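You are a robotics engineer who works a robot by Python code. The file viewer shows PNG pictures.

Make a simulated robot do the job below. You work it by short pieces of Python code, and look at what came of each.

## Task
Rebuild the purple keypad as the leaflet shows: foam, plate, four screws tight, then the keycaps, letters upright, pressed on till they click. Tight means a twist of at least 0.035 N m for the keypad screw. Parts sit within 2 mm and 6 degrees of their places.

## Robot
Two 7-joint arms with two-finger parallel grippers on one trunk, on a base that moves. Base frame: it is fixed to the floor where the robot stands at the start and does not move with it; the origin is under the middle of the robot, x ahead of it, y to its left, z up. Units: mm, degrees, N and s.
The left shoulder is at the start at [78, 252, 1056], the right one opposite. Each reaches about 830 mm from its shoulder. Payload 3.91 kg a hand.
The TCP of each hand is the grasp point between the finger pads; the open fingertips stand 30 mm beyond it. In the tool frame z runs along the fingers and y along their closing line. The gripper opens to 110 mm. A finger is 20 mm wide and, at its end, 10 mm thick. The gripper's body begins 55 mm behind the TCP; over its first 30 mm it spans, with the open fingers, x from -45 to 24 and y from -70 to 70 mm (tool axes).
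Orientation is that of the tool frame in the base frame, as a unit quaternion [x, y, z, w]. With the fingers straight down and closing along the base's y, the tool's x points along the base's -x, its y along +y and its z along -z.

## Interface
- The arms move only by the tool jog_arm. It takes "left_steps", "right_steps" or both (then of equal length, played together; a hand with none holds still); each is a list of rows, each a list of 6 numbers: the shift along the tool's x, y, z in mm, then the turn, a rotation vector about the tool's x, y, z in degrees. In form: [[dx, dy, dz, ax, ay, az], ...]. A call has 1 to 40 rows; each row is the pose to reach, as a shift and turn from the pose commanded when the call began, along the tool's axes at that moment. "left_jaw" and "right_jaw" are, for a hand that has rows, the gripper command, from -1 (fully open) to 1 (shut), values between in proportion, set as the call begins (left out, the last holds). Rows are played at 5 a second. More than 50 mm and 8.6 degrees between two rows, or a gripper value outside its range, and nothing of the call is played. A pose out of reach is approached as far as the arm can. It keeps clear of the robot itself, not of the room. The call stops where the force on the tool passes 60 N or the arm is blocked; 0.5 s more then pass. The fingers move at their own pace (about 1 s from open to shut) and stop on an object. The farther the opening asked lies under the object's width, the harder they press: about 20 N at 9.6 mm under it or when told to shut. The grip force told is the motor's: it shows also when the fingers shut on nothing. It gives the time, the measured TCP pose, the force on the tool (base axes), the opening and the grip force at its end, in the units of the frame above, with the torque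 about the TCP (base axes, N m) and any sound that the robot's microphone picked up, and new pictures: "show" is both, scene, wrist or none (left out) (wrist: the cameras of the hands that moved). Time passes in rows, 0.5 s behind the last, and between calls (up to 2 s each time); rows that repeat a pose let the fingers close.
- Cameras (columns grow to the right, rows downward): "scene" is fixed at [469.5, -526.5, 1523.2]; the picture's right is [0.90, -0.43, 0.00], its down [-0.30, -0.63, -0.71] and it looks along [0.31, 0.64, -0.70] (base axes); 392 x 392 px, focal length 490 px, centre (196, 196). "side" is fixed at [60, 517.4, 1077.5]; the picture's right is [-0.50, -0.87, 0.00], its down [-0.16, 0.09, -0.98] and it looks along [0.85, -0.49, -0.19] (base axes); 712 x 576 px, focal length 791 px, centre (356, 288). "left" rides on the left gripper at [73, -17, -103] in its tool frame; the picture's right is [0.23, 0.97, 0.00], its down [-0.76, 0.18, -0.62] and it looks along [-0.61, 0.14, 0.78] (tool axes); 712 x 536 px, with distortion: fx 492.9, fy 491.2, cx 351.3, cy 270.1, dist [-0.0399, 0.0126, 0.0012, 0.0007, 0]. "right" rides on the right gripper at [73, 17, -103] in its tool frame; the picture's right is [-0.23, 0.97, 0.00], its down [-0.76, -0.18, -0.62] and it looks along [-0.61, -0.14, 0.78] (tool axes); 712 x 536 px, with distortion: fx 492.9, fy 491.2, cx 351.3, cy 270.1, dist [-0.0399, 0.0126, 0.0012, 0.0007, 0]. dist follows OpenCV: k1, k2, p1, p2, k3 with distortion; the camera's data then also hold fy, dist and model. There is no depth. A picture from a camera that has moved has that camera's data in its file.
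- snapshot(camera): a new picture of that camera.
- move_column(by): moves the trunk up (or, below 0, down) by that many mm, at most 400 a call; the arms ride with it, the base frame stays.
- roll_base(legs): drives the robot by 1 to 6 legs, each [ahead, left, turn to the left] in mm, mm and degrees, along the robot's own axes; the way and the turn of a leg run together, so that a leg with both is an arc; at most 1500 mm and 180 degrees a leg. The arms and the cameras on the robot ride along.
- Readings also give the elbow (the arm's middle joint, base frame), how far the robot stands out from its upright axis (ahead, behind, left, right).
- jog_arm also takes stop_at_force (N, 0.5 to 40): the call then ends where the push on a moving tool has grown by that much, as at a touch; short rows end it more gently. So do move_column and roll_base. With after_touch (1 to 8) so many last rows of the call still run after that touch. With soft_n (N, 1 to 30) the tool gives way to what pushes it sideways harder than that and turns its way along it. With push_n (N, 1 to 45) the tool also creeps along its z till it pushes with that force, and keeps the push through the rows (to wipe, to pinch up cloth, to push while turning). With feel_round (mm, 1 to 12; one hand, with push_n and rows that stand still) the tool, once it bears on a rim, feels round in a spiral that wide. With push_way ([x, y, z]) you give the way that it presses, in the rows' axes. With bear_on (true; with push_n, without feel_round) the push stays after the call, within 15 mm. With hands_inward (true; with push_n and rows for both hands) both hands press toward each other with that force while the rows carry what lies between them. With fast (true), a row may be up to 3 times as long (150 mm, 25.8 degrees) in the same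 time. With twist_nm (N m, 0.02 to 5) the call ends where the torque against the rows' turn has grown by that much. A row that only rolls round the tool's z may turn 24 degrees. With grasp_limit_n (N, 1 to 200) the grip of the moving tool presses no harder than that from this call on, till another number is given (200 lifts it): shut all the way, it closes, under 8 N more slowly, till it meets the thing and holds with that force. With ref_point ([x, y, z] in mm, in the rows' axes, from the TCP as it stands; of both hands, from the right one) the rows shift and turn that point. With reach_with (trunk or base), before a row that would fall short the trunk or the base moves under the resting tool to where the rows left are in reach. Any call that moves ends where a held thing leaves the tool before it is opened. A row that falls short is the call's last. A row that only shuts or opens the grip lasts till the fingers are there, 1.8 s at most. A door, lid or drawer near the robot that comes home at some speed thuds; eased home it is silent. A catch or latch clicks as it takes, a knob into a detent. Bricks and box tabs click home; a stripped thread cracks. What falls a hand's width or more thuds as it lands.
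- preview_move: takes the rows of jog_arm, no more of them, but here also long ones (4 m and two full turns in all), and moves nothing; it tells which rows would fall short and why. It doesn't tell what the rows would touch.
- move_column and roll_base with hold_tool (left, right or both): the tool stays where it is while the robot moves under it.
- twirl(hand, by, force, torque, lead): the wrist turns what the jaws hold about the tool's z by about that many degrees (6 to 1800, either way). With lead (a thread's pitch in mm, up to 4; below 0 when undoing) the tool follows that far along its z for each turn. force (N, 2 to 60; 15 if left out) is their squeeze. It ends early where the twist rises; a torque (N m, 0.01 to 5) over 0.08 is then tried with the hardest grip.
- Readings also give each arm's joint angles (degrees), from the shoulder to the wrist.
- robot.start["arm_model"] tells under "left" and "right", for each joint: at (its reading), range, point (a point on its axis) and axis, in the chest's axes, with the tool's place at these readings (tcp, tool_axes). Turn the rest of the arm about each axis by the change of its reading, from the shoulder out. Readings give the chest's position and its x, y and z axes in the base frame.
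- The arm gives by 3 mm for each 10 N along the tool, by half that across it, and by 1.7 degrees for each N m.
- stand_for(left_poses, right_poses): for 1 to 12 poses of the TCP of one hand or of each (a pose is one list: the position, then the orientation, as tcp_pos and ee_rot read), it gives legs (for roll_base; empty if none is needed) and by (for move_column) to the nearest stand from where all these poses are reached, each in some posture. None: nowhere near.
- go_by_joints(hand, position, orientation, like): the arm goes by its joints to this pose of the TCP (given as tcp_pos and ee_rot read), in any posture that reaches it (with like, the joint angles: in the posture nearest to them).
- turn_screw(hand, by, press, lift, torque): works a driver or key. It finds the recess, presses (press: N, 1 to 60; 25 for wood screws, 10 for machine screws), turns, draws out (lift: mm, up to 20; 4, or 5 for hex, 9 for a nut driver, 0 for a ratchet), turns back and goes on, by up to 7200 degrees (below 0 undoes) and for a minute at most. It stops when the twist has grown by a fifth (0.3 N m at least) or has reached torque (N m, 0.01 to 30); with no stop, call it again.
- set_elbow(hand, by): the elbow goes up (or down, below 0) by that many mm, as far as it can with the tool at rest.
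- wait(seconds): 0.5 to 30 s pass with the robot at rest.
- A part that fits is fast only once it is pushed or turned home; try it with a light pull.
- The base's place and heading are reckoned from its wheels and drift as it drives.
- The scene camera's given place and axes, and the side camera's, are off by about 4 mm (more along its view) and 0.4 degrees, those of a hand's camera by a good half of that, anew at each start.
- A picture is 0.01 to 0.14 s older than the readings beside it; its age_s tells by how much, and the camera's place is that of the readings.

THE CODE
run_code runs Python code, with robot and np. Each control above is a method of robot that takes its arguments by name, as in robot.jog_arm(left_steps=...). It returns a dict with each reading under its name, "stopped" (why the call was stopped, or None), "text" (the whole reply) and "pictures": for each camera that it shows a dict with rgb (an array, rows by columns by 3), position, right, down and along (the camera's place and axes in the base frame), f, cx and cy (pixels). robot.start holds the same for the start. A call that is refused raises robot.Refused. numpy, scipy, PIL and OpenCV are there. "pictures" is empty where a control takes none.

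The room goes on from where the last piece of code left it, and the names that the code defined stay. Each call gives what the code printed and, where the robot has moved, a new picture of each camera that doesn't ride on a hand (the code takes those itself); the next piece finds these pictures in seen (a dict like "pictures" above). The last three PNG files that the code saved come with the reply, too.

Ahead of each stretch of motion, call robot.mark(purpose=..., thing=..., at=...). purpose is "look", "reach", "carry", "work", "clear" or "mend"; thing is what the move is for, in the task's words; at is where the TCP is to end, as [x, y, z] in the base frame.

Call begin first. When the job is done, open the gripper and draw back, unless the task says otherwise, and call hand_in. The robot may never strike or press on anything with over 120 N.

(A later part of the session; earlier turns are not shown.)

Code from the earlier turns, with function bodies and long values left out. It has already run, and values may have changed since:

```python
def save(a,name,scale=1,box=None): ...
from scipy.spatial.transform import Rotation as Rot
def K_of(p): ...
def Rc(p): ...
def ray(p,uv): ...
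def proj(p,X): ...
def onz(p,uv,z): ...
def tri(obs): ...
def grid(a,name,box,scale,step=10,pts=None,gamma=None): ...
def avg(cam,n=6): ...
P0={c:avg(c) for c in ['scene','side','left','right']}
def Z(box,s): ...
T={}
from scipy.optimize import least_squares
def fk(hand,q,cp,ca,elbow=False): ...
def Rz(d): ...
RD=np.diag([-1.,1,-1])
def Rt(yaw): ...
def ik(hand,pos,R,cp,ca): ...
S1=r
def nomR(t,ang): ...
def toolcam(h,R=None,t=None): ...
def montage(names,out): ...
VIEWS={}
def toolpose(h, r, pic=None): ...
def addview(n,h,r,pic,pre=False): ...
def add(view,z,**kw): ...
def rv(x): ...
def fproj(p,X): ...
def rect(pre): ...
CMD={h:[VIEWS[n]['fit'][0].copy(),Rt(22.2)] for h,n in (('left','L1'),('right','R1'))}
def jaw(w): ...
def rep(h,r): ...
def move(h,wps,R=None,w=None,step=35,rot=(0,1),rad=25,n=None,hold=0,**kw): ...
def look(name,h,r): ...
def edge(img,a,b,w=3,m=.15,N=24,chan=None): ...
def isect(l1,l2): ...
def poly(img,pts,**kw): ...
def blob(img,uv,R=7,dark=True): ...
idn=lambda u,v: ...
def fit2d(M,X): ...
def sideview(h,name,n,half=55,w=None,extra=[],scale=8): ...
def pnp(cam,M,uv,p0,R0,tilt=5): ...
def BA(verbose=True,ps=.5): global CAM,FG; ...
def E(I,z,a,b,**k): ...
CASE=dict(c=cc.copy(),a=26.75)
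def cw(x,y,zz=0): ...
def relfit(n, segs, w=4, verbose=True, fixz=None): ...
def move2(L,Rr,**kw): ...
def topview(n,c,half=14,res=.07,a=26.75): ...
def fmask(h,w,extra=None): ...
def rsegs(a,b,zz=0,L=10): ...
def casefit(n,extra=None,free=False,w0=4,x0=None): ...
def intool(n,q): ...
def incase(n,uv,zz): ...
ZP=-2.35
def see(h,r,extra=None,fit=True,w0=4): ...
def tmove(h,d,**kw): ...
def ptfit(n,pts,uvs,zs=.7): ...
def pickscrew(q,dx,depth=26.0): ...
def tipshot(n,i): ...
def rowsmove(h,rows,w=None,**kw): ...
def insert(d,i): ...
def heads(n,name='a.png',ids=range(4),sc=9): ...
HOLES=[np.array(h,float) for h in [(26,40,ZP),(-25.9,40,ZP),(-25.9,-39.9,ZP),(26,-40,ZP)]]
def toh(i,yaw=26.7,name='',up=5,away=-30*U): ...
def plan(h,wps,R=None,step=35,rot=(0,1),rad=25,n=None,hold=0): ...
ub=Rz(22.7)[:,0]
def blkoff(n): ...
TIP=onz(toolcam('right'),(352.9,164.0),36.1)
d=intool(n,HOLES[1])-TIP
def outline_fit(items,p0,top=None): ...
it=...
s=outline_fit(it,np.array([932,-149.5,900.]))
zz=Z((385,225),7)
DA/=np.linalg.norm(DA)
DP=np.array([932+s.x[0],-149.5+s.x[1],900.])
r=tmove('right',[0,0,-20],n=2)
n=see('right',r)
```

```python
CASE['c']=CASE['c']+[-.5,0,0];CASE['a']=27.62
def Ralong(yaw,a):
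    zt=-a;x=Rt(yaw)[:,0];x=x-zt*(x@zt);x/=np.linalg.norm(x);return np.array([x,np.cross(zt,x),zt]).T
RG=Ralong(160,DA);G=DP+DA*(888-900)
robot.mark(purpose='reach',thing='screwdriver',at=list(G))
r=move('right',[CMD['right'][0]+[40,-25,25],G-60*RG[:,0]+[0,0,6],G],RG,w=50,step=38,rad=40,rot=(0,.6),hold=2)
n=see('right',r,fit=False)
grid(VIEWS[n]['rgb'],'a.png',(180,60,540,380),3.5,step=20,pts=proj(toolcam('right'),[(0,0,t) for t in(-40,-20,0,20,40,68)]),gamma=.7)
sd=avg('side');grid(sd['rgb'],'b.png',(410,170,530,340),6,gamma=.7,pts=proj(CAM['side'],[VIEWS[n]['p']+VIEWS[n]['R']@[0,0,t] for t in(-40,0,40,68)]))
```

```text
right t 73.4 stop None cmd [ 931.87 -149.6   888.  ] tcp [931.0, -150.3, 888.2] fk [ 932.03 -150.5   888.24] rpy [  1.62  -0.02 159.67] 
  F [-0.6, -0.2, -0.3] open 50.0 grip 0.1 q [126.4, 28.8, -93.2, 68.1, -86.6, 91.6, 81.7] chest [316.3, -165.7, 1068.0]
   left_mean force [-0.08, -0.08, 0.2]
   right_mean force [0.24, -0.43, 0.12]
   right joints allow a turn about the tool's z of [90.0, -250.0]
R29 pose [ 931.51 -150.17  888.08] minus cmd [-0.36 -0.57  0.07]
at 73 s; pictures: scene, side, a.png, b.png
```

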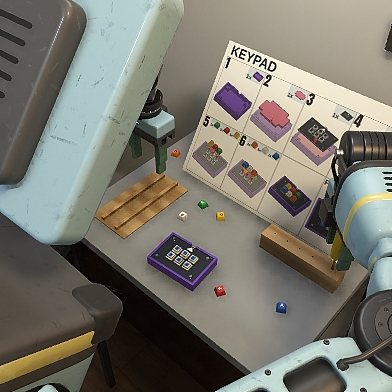

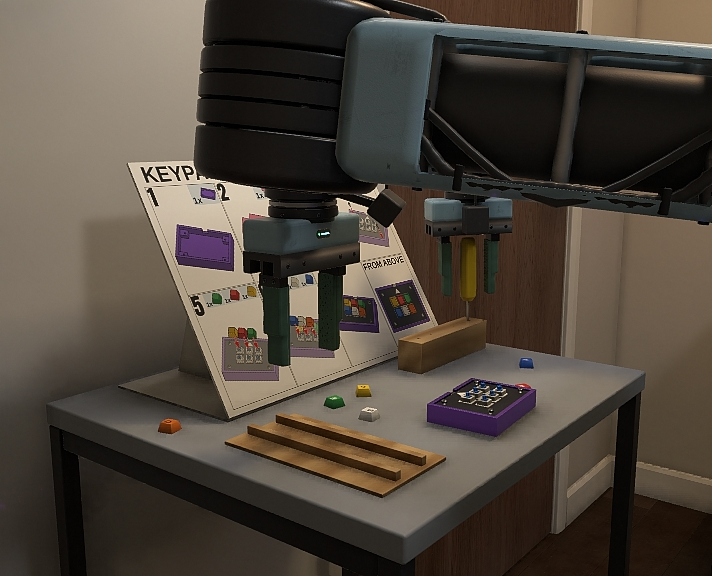

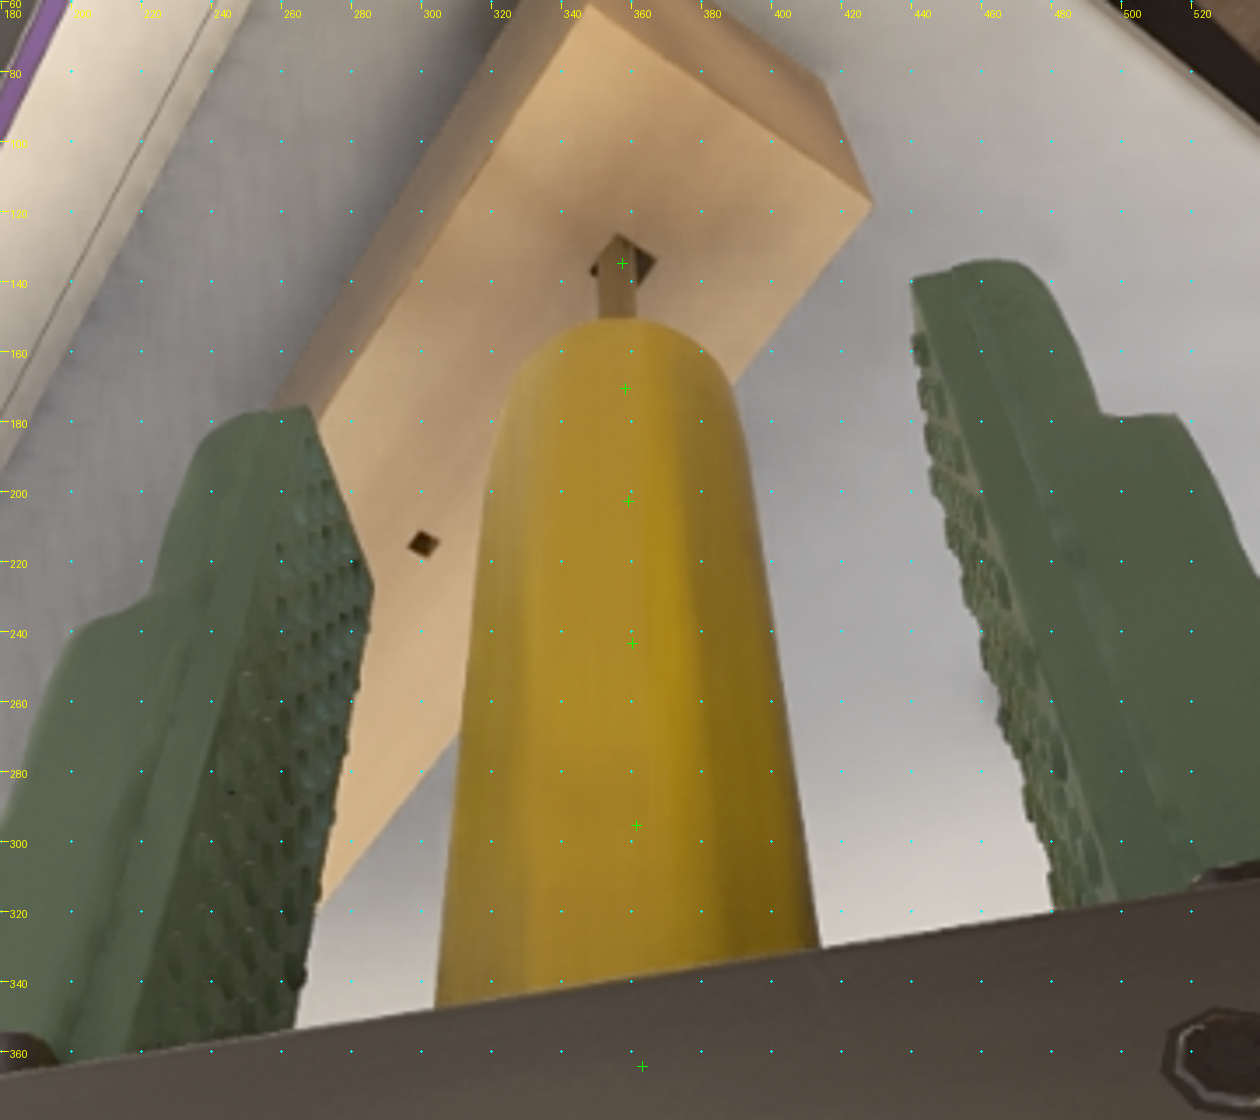

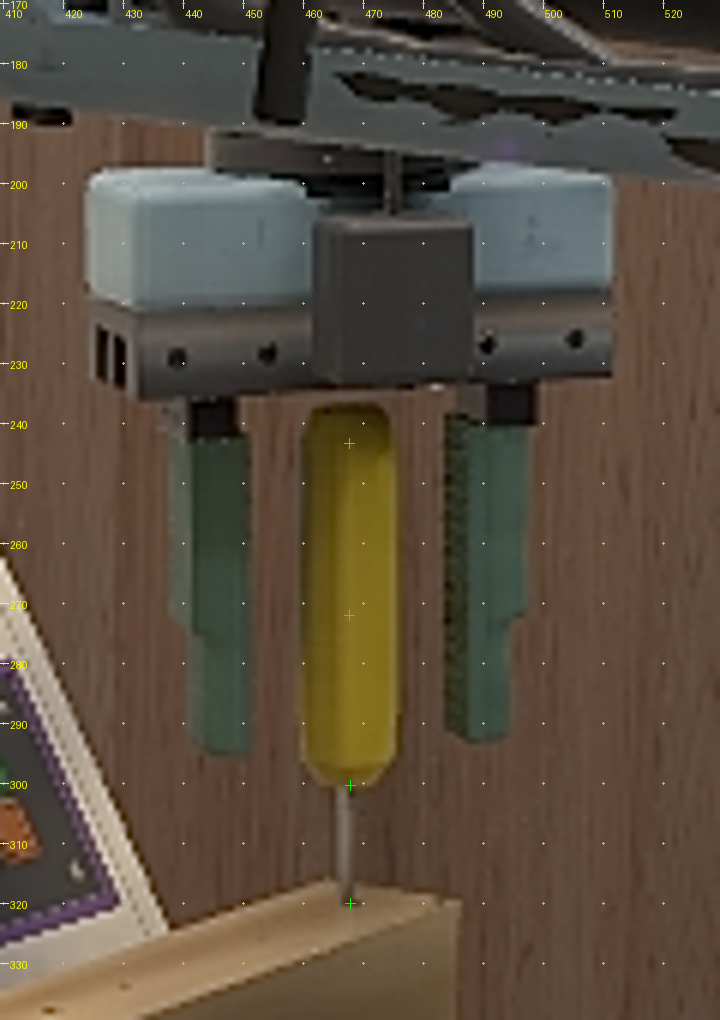

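```python
zz=Z((180,60),3.5);v=VIEWS[n]
q=ptfit(n,[T['s4']-[0,0,4.35],T['drv_hole'],T['blk_nr'],T['blk_fr']],[zz(423,544),zz(623,266),zz(874,203),zz(592,3)])
sh=v['p']+v['R']@q[1]-T['drv_hole'];c=dict(CAM[n]);c['position']=c['position']-sh;it2=list(it)
for a,b in [((484,500),(436,995)),((752,480),(819,935))]:
    L=E(v['rgb'],zz,a,b,w=3);it2+=[(c,L[0]+t*L[1],.3) for t in(-60,60)]
s=outline_fit(it2,np.array([932,-149.5,900.]));print(s.x,s.x[2:4]*57.3,s.fun)
DA=np.array([s.x[2],s.x[3],1]);DA/=np.linalg.norm(DA);DP=np.array([932+s.x[0],-149.5+s.x[1],900.])
d=v['R'].T@(DP-12*DA+sh-v['p']);print('axis in tool',d,v['R'].T@DA*57.3)
if np.abs(d[:2]).max()<2:
    r=rowsmove('right',[[d[0]*.8,d[1]*.8,0]]*5,w=0,grasp_limit_n=200)
    GRIP=[x.copy() for x in CMD['right']]
    robot.mark(purpose='carry',thing='screwdriver',at=list(cw(26,-40,105)))
    r=tmove('right',[0,0,-52],step=14)
    n=see('right',r,fit=False)
    grid(VIEWS[n]['rgb'],'a.png',(300,60,420,200),8,step=10,pts=proj(toolcam('right'),[(0,0,t) for t in(60,70,80,90,100)]),gamma=.7)
    sd=avg('side');grid(sd['rgb'],'b.png',(430,240,510,340),9,gamma=.7,pts=proj(CAM['side'],[VIEWS[n]['p']+VIEWS[n]['R']@[0,0,t] for t in(40,80,90,100)]))
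```

```text
shift [-1.4   0.38 -1.75] res [ 1.54 -0.2  -0.8  -0.18  0.94  1.55 -1.41 -1.04 -0.75] true-cmd [ 1.31  0.59 -1.81]
[-0.02  0.45  0.01  0.03 11.33] [0.39 1.52] [-0.77 -1.22 -0.18 -0.24 -0.45 -0.95 -0.42 -0.6   0.24 -0.23  1.18  1.05 -1.13  0.25  1.66  1.33  0.76  0.7  -0.61  0.04]
axis in tool [-1.36 -0.82  1.81] [ -0.19   0.06 -57.3 ]
right t 74.4 stop None cmd [ 931.07 -148.62  887.98] tcp [930.3, -150.1, 887.5] fk [ 931.68 -150.47  887.58] rpy [  1.77   0.19 160.16] 
  F [-0.2, -1.8, -0.2] open 21.6 grip 19.5 q [126.4, 28.7, -93.3, 68.2, -86.8, 91.7, 81.5] chest [316.4, -165.9, 1068.0]
   left_mean force [0.11, -0.23, -0.25]
   right_mean force [0.31, -0.92, 0.36]
   right joints allow a turn about the tool's z of [90.0, -250.0]
right t 75.8 stop None cmd [ 931.4  -147.22  939.96] tcp [931.5, -145.9, 940.5] fk [ 931.17 -147.25  939.58] rpy [  1.61   0.02 160.29] 
  F [-0.4, -0.1, 0.3] open 21.6 grip 19.3 q [130.6, 27.6, -91.4, 66.2, -84.7, 96.7, 80.7] chest [316.3, -165.7, 1068.0]
   right joints allow a turn about the tool's z of [90.0, -250.0]
R30 pose [ 931.01 -146.29  939.7 ] minus cmd [-0.39  0.93 -0.26]
at 76 s; pictures: scene, side, a.png, b.png
```

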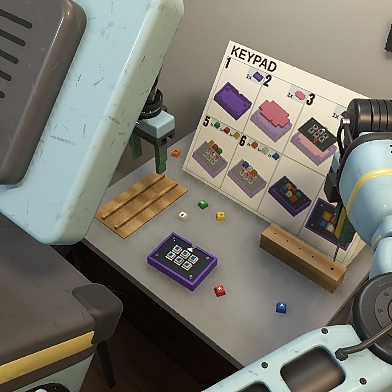

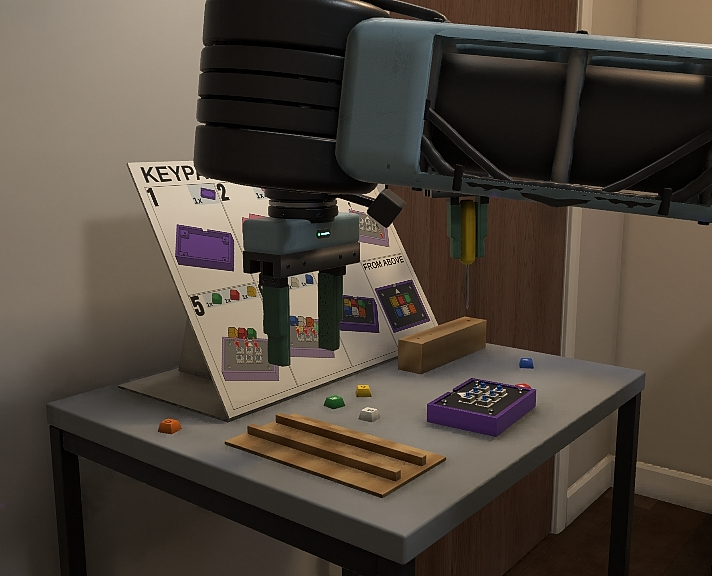

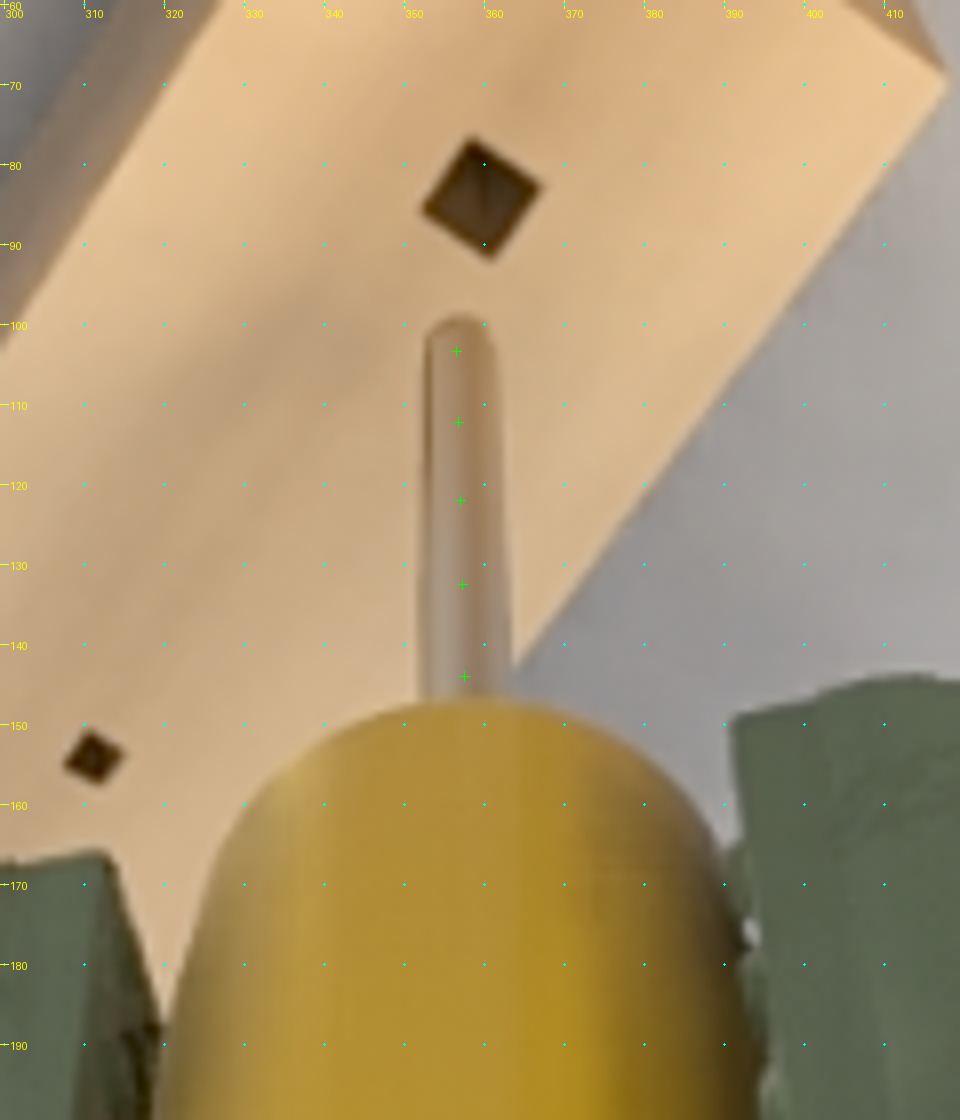

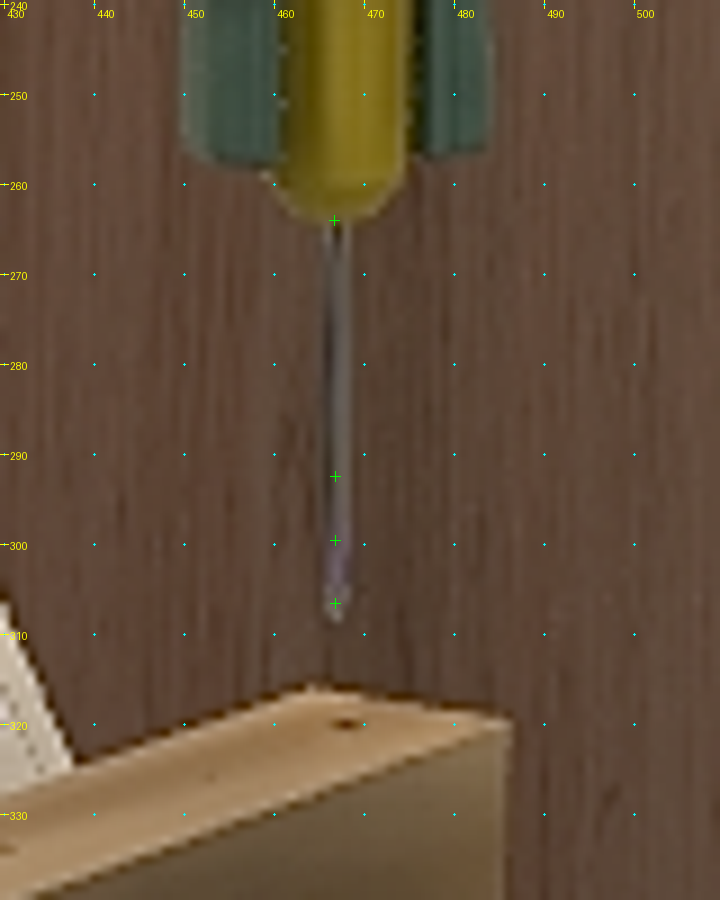

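```python
DT=np.array([0,0,103.]);SH=ZP+5
g=cw(26,-40,SH+6)+[0,0,103]
r=move2(dict(wps=[[760,270,900]],R=Rt(12),step=20),dict(wps=[CMD['right'][0]+[-60,25,4],g+[0,0,18],g],R=Rt(245),step=35,rad=15,rot=(0,.92),hold=2))
def dshot(n,i,hh=5):
    sx,sy=np.sign(HOLES[i][:2]);q=intool(n,[26*sx,40*sy,ZP+hh]);print('head in tool',q)
    grid(VIEWS[n]['rgb'],'t1.bmp',(325,70,390,135),10,step=10,pts=proj(toolcam('right'),[q,DT]),gamma=.6)
    sd=avg('side');u,v=fproj(CAM['side'],cw(26*sx,40*sy,SH)).astype(int);grid(sd['rgb'],'t2.bmp',(u-20,v-30,u+20,v+16),14,gamma=.6)
    montage(['t1.bmp','t2.bmp'],'a.png');grid(VIEWS[n]['rgb'],'b.png',(0,0,712,400),1.5,step=50,gamma=.7);return q
DEX=[(x,y,zz) for x,y in((-12,-12),(12,12),(-12,12),(12,-12)) for zz in(40,)]+[(x,y,103) for x in(-3,3) for y in(-3,3)]
n=see('right',r,extra=DEX);q=dshot(n,3)
```

```text
left t 78.7 stop None cmd [760. 270. 900.] tcp [760.5, 270.4, 900.5] fk [760.74 269.44 899.71] rpy [-0.01  0.17 12.2 ] 
  F [-0.3, -0.7, -0.8] open 59.7 grip 0.0 q [128.4, 31.3, -94.6, 69.3, 95.3, -90.4, 27.7] chest [316.3, -165.7, 1067.9]
   left_mean force [-0.24, -0.17, 0.34]
   right_mean force [0.01, 0.11, -0.48]
   left joints allow a turn about the tool's z of [200.0, -140.0]
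   right joints allow a turn about the tool's z of [140.0, -200.0]
right t 78.7 stop None cmd [744.52 -24.08 912.29] tcp [743.2, -23.0, 910.8] fk [744.79 -24.51 911.08] rpy [  -0.09    0.04 -114.85] 
  F [0.0, -0.1, -0.5] open 21.6 grip 19.7 q [127.1, 17.0, -88.4, 92.0, -85.5, 92.7, 32.2] chest [316.3, -165.7, 1067.9]
   left_mean force [-0.24, -0.17, 0.34]
   right_mean force [0.01, 0.11, -0.48]
   left joints allow a turn about the tool's z of [200.0, -140.0]
   right joints allow a turn about the tool's z of [140.0, -200.0]
R31 pose [743.66 -23.49 910.88] minus cmd [-0.86  0.59 -1.41]
R31 case shift [-0.28 -0.11  0.01  0.05] n 31 rms 0.2785318255210432
  true-cmd (tool axes) [ 0.39 -0.82  1.41]
head in tool [ -0.43   0.99 107.59]
at 79 s; pictures: scene, side, a.png, b.png
```

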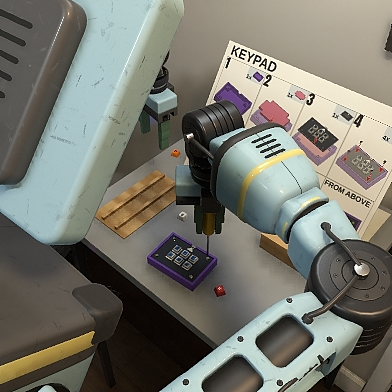

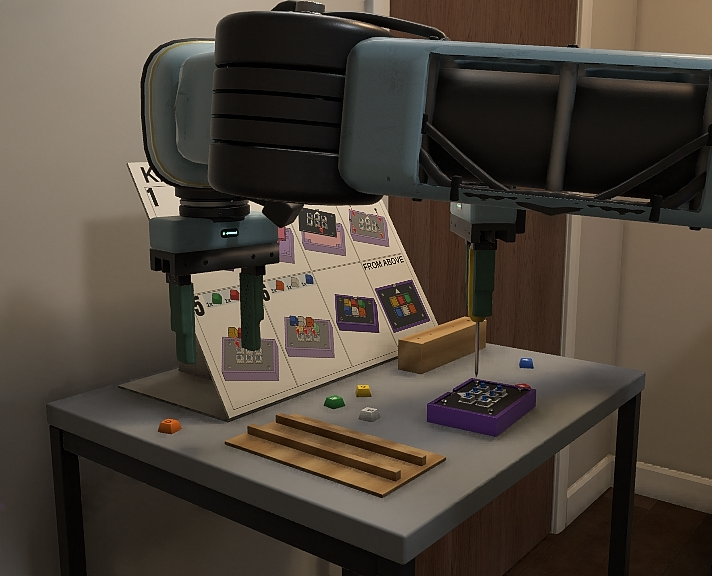

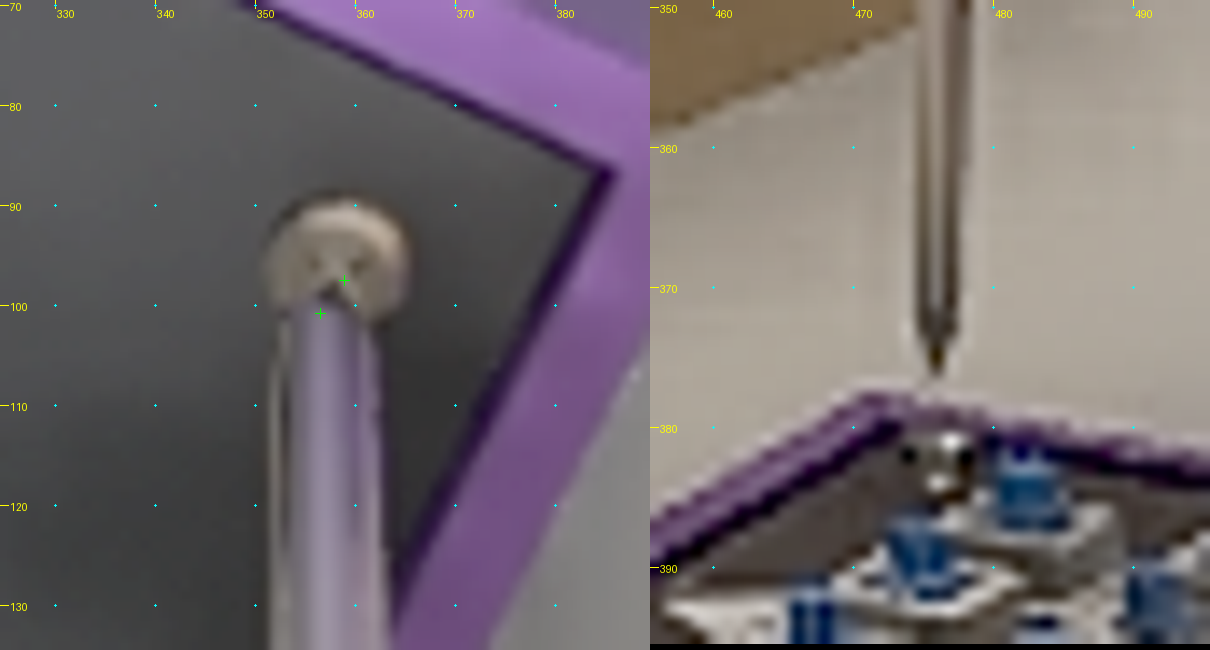

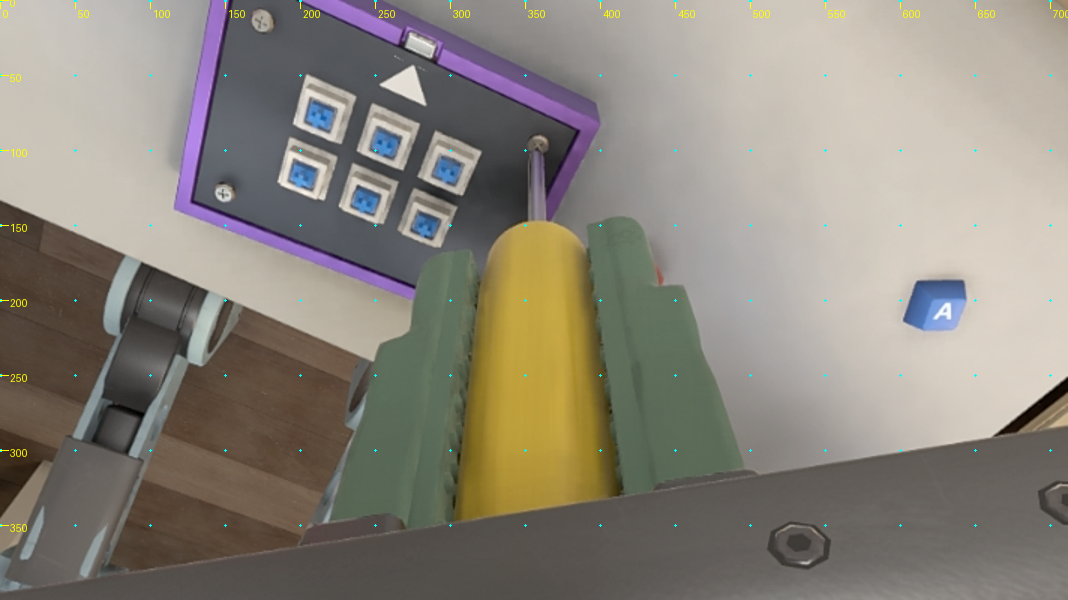

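```python
robot.mark(purpose='work',thing='far right screw',at=list(cw(26,-40,ZP+2)+[0,0,101]))
r=robot.turn_screw(hand='right',by=3600,press=10,lift=4,torque=0.05)
print(r['text'])
CMD['right']=list(toolpose('right',r))
n=see('right',r,extra=DEX,w0=6);q=dshot(n,3,2.2)
```

```text
time_s: 136.2
left_tcp_pos: [760.6, 270.4, 900.9]
left_ee_rot: [-0.107, 0.994, 0.0, -0.001]
left_force: [0.3, 0.2, -0.2]
left_torque: [-0.02, 0.02, 0.0]
left_opening: 59.7
left_grasp_force: 0.0
left_joint angles: [128.4, 31.3, -94.6, 69.2, 95.3, -90.5, 27.7]
left_elbow: [454.1, 323.4, 1084.9]
right_tcp_pos: [744.3, -24.1, 908.2]
right_ee_rot: [0.959, -0.285, 0.0, -0.002]
right_force: [0.6, 0.1, -0.7]
right_torque: [0.0, 0.0, 0.03]
right_opening: 21.7
right_grasp_force: 20.8
right_joint angles: [116.1, 15.7, -74.6, 92.3, -95.9, 103.6, 130.4]
right_elbow: [752.9, -321.8, 1027.5]
trunk travel left (down, up): [-319.0, 195.0]
robot x, y, heading: [260.7, -187.2, 22.1]
stands out: [689.0, 312.0, 470.0, 382.0]
chest position: [316.3, -165.8, 1068.1]
chest axes: [[0.7803, 0.3189, -0.5379], [-0.3784, 0.9257, 0.0], [0.4979, 0.2035, 0.843]]
turned: 918.0
R32 pose [744.26 -24.52 908.06] minus cmd [-0.51  0.22 -0.45]
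R32 case shift [-0.27 -0.37  0.76  0.39] n 26 rms 0.23610623857217725
  true-cmd (tool axes) [-0.52 -0.37  1.21]
head in tool [  0.07   0.02 106.82]
at 136 s; pictures: scene, side, a.png, b.png
```

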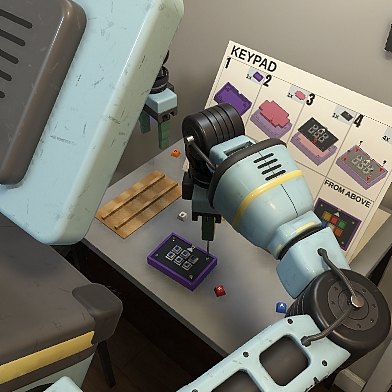

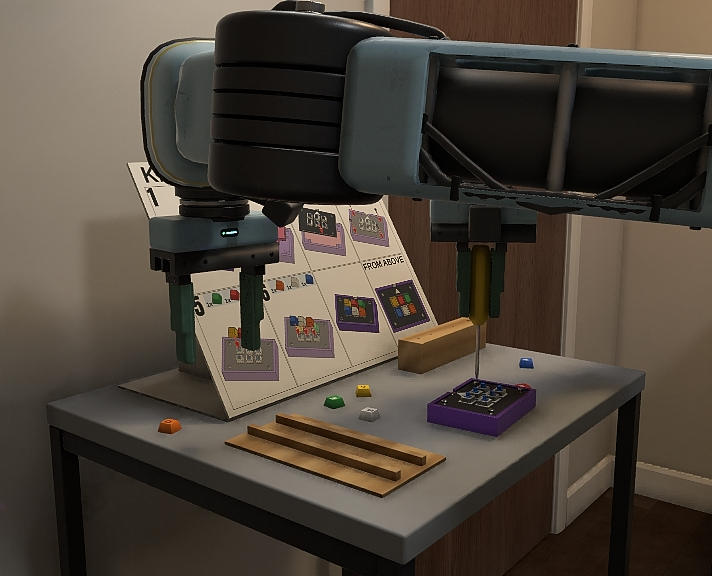

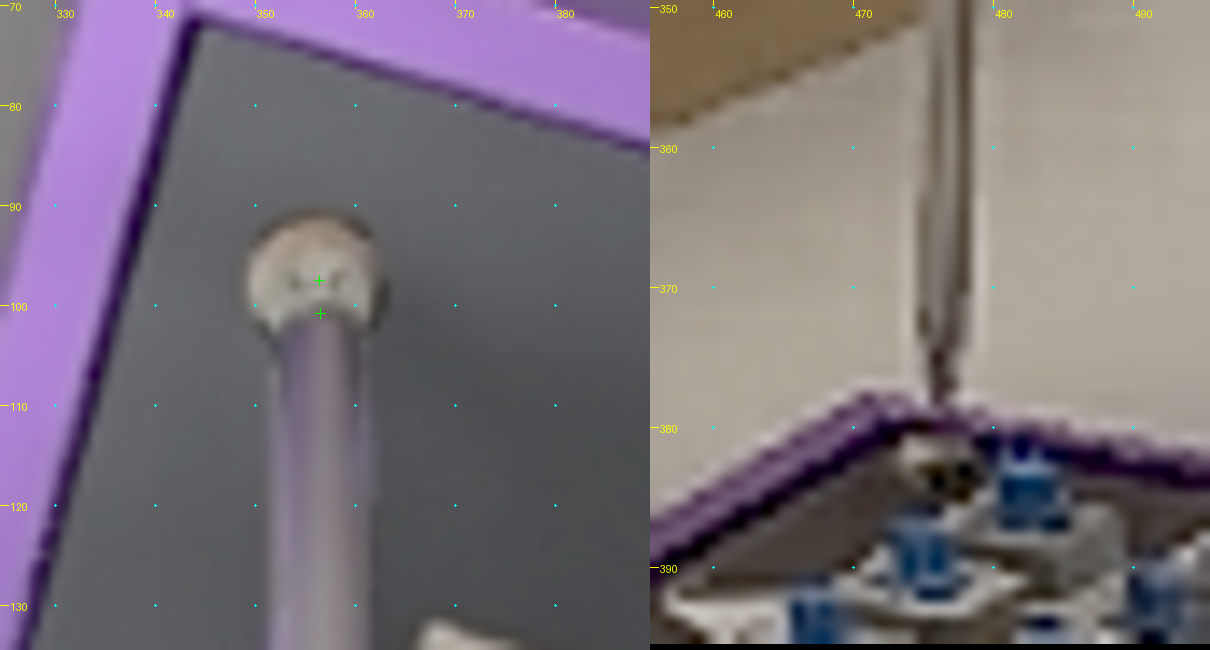

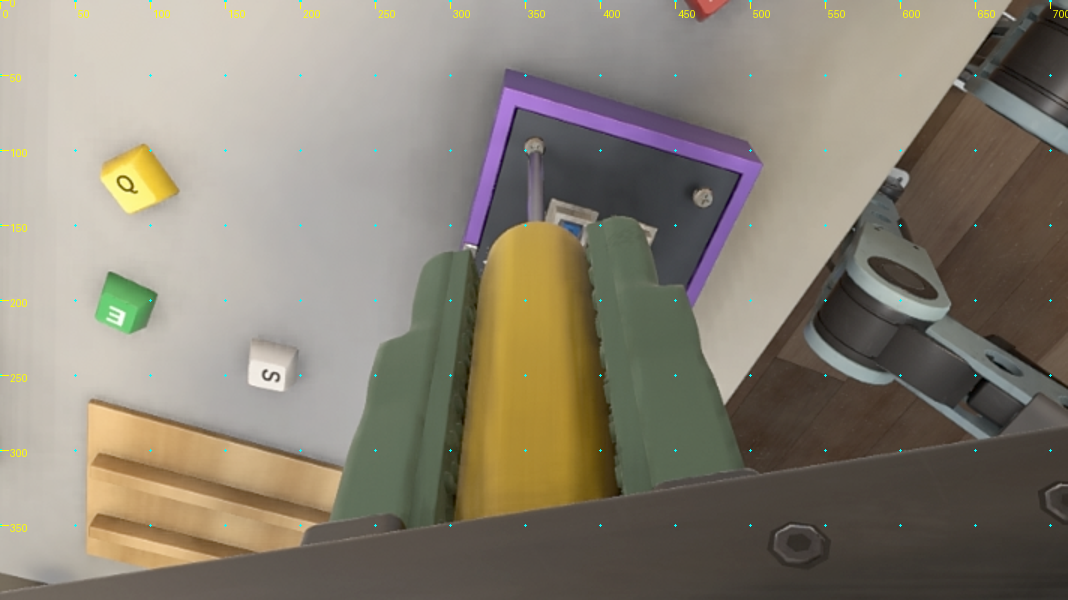

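```python
def drive(i,tq=.05,by=3600):
    r=robot.turn_screw(hand='right',by=by,press=10,lift=4,torque=tq)
    CMD['right']=list(toolpose('right',r));rep('right',r);print('  torque',r['right_torque'],'elbow',r['right_elbow'])
    n=see('right',r,extra=DEX,w0=6);q=dshot(n,i,2.2)
    c,a=VIEWS[n]['case'];CASE['a']=a;CASE['c'][:2]=CASE['c'][:2]+.6*(c-CASE['c'])[:2]
    return r,n
r,n=drive(3)
```

```text
right t 169.4 stop the twist has grown cmd [743.82 -24.08 902.54] tcp [743.7, -23.9, 902.2] fk [743.94 -24.26 902.87] rpy [  0.33   0.07 -63.64] 
  F [-0.1, 0.4, 0.2] open 21.7 grip 20.4 q [119.8, 16.5, -80.7, 92.4, -92.5, 98.5, -18.6] chest [315.5, -165.8, 1069.0]
   turned 578.0
  torque [0.0, 0.02, -0.01] elbow [754.0, -328.3, 1045.7]
R33 pose [743.57 -23.85 902.6 ] minus cmd [-0.26  0.23  0.06]
R33 case shift [-0.65  0.05  0.08  0.48] n 23 rms 0.1665637560118989
  true-cmd (tool axes) [-0.02  0.43  0.02]
head in tool [ -0.18  -0.06 102.03]
at 169 s; pictures: scene, side, a.png, b.png
```

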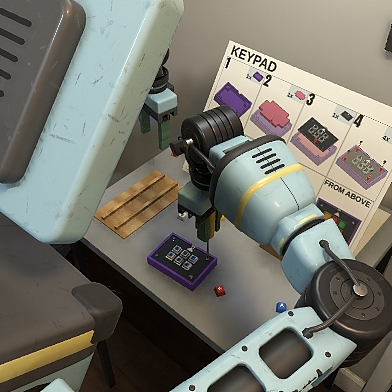

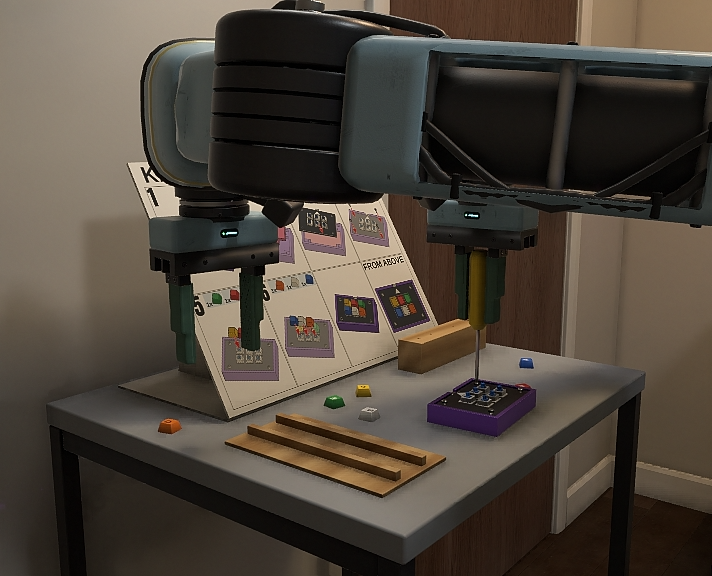

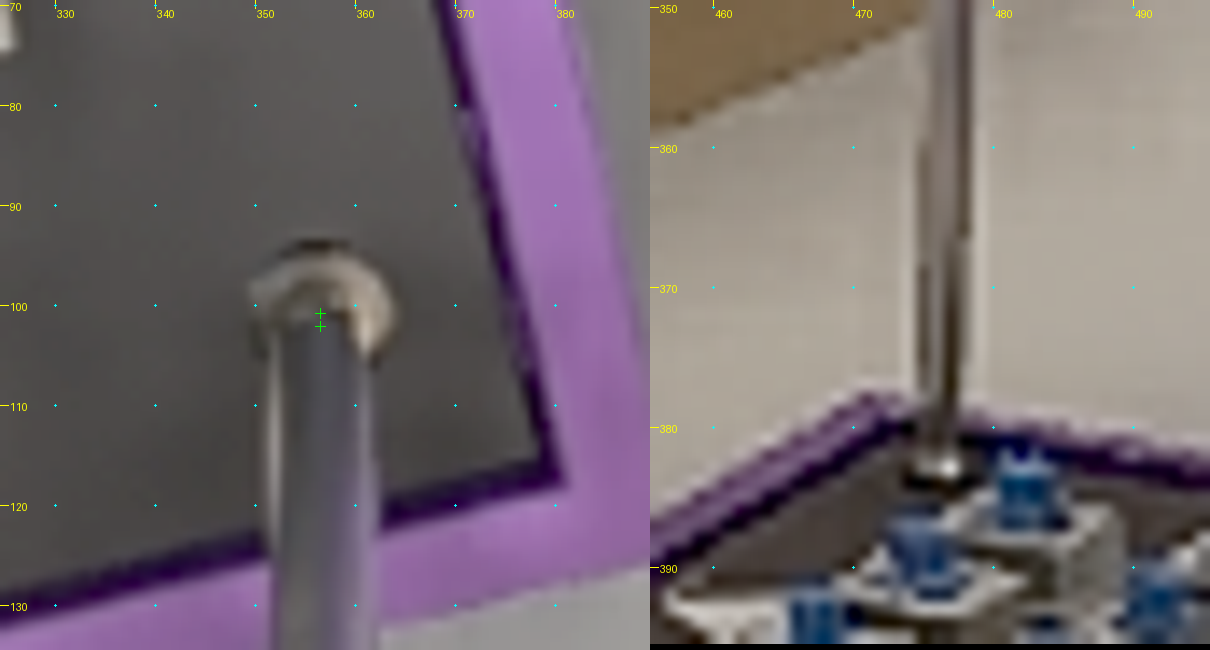

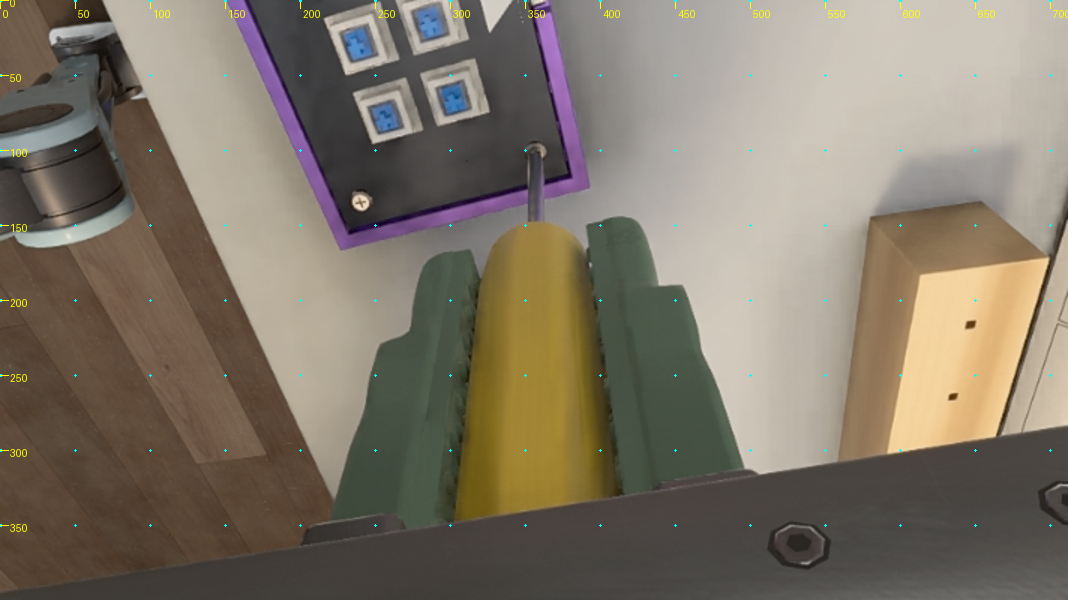

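```python
def yawof(R): return Rot.from_matrix(R@RD).as_euler('xyz',degrees=True)[2]
def toscrew(i,name):
    sx,sy=np.sign(HOLES[i][:2]);g=cw(26*sx,40*sy,SH+5)+[0,0,103];p=CMD['right'][0]
    robot.mark(purpose='carry',thing='screwdriver to the '+name,at=list(g))
    r=move('right',[[p[0],p[1],921],[g[0],g[1],921],g],Rt(yawof(CMD['right'][1])),step=22,rad=8,rot=(.3,.9),hold=2)
    n=see('right',r,extra=DEX);q=dshot(n,i);return r,n,q
r,n,q=toscrew(1,'near left screw')
sd=avg('side');grid(sd['rgb'],'c.png',(425,365,540,425),12,gamma=.6,pts=proj(CAM['side'],[cw(26*sx,40*sy,ZP+hh) for sx in(1,-1) for sy in(1,-1) for hh in(0,5)]))
```

```text
right t 171.3 stop None cmd [660.77  22.38 911.29] tcp [661.6, 23.1, 910.9] fk [660.77  23.16 910.07] rpy [ -0.44  -0.06 -63.81] 
  F [-0.2, 0.4, -0.2] open 21.7 grip 19.9 q [120.4, 6.0, -80.6, 94.0, -90.9, 99.4, -6.2] chest [315.5, -165.8, 1069.0]
   left_mean force [0.27, 0.34, -0.42]
   right_mean force [0.31, 0.21, -1.03]
   right joints allow a turn about the tool's z of [180.0, -160.0]
R34 pose [660.79  23.4  910.29] minus cmd [ 0.02  1.03 -0.99]
R34 case shift [-0.23 -0.51 -0.74  0.14] n 35 rms 0.3925752157765872
  true-cmd (tool axes) [1.27 0.9  0.24]
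head in tool [ -1.22  -0.16 107.75]
at 171 s; pictures: scene, side, a.png, b.png, c.png
```

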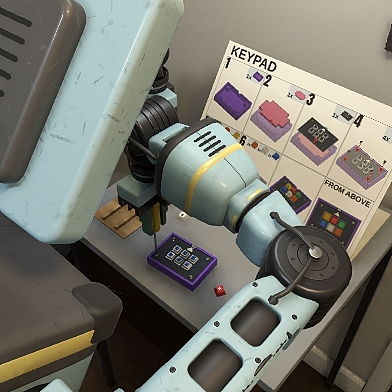

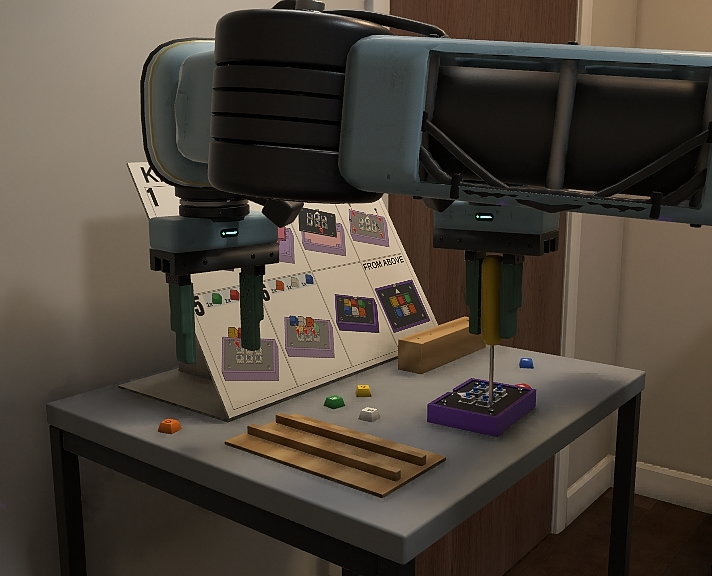

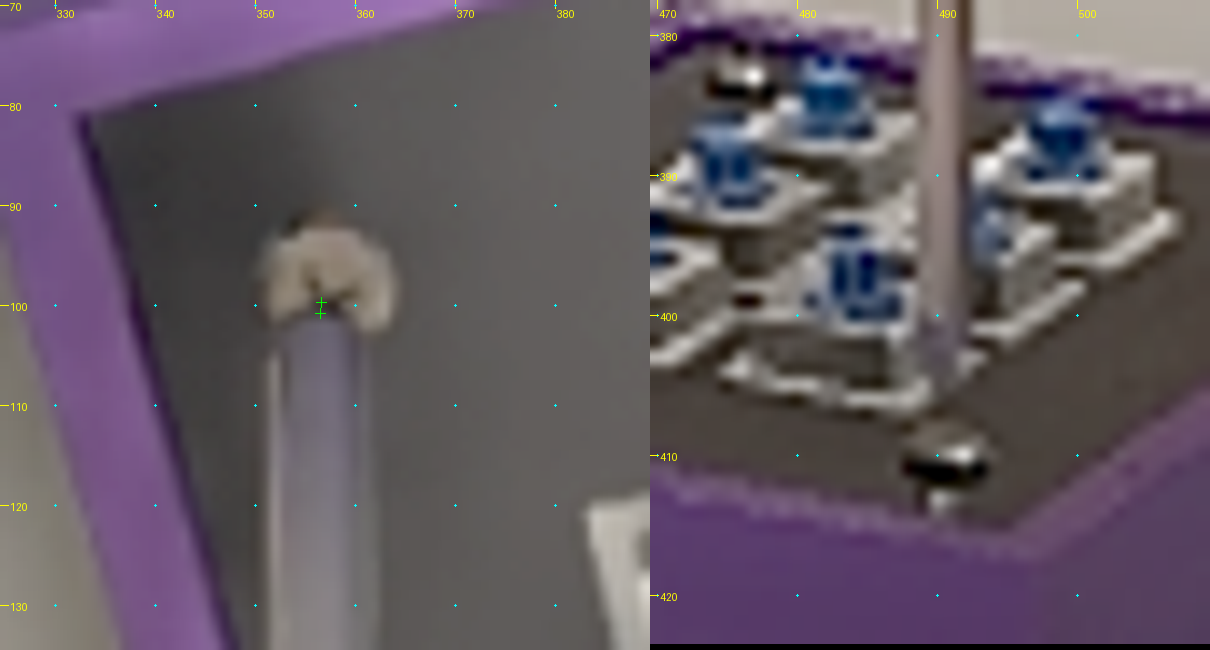

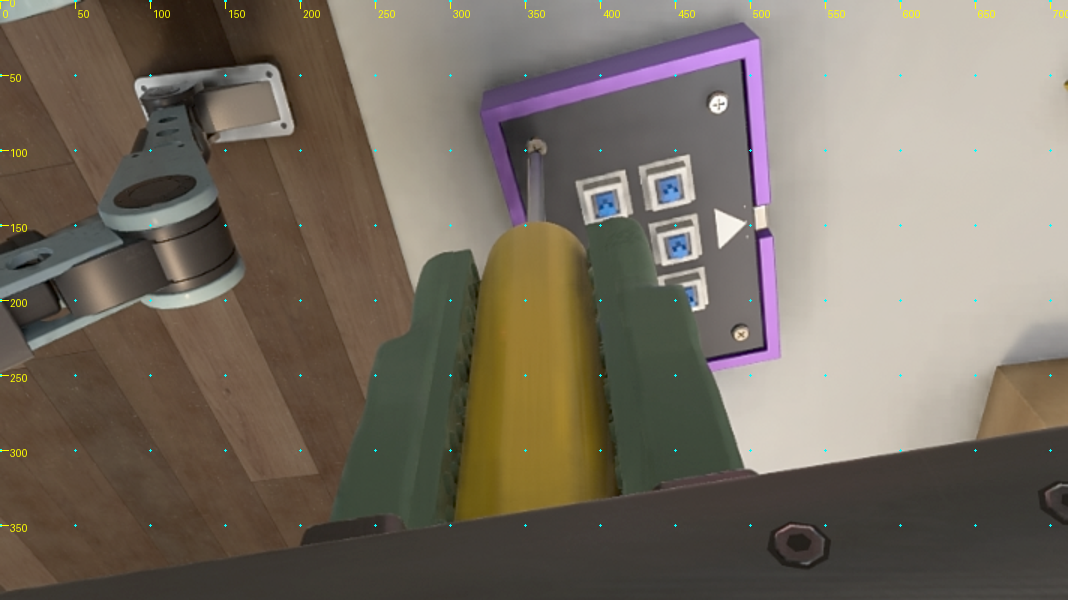

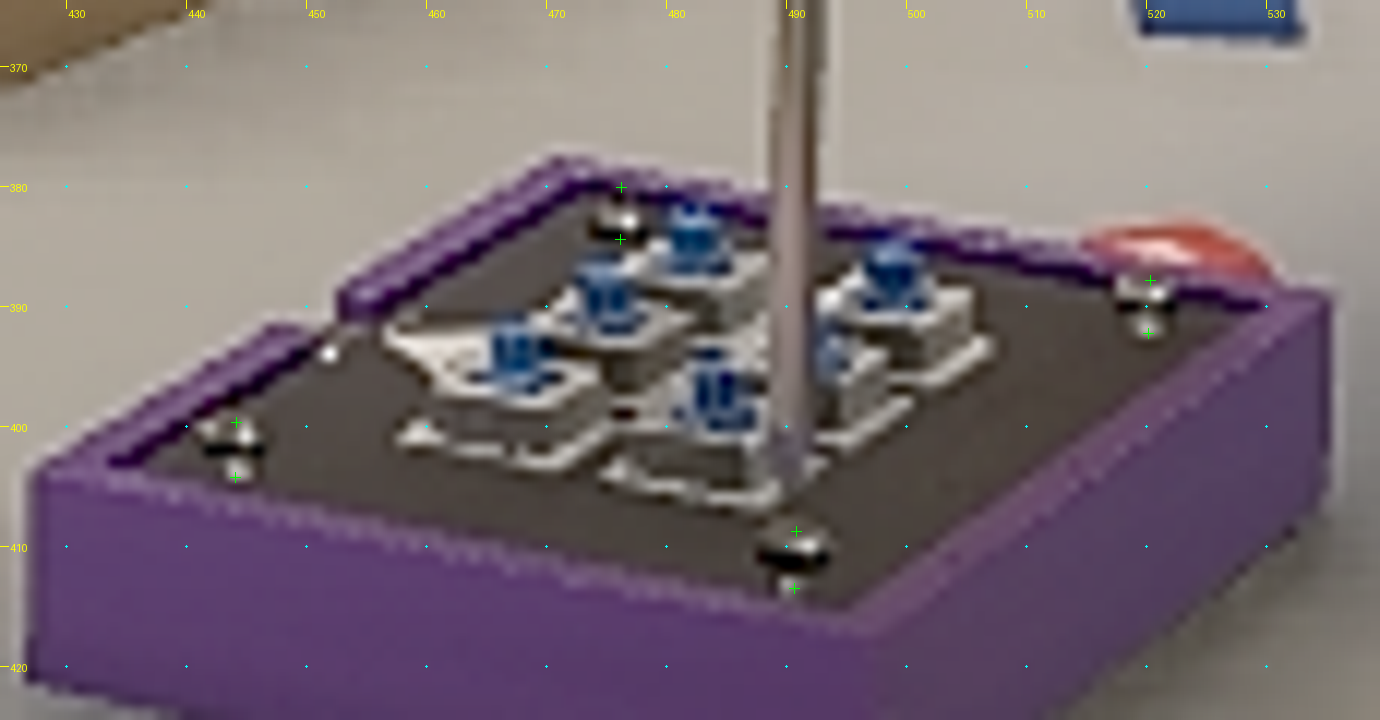

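```python
def driveall(i,name):
    sx,sy=np.sign(HOLES[i][:2]);robot.mark(purpose='work',thing=name,at=list(cw(26*sx,40*sy,ZP+2)+[0,0,102]))
    r,n=drive(i)
    q=intool(n,[26*sx,40*sy,ZP+3.5])
    if not r['stopped'] and r.get('turned',0)>500 and np.linalg.norm(q[:2])<1.6 and set(r)-set(S1)=={'turned'}: r,n=drive(i)
    return r,n
r,n=driveall(1,'near left screw')
```

```text
right t 228.3 stop None cmd [661.57  22.69 909.22] tcp [661.9, 22.5, 908.9] fk [661.24  22.89 909.54] rpy [  0.14  -0.1  169.96] 
  F [-0.1, 0.1, -0.6] open 21.2 grip 19.7 q [119.0, 5.9, -78.2, 94.5, -92.6, 101.7, 120.2] chest [316.0, -164.5, 1065.4]
   turned 850.0
  torque [-0.01, -0.02, -0.02] elbow [737.9, -270.4, 1040.3]
R35 pose [661.57  22.28 908.84] minus cmd [-0.   -0.42 -0.38]
R35 case shift [-1.26  0.51 -0.93 -0.07] n 16 rms 0.27458509105623435
  true-cmd (tool axes) [ 1.4   0.69 -0.55]
head in tool [ -1.92  -0.57 109.28]
at 228 s; pictures: scene, side, a.png, b.png
```

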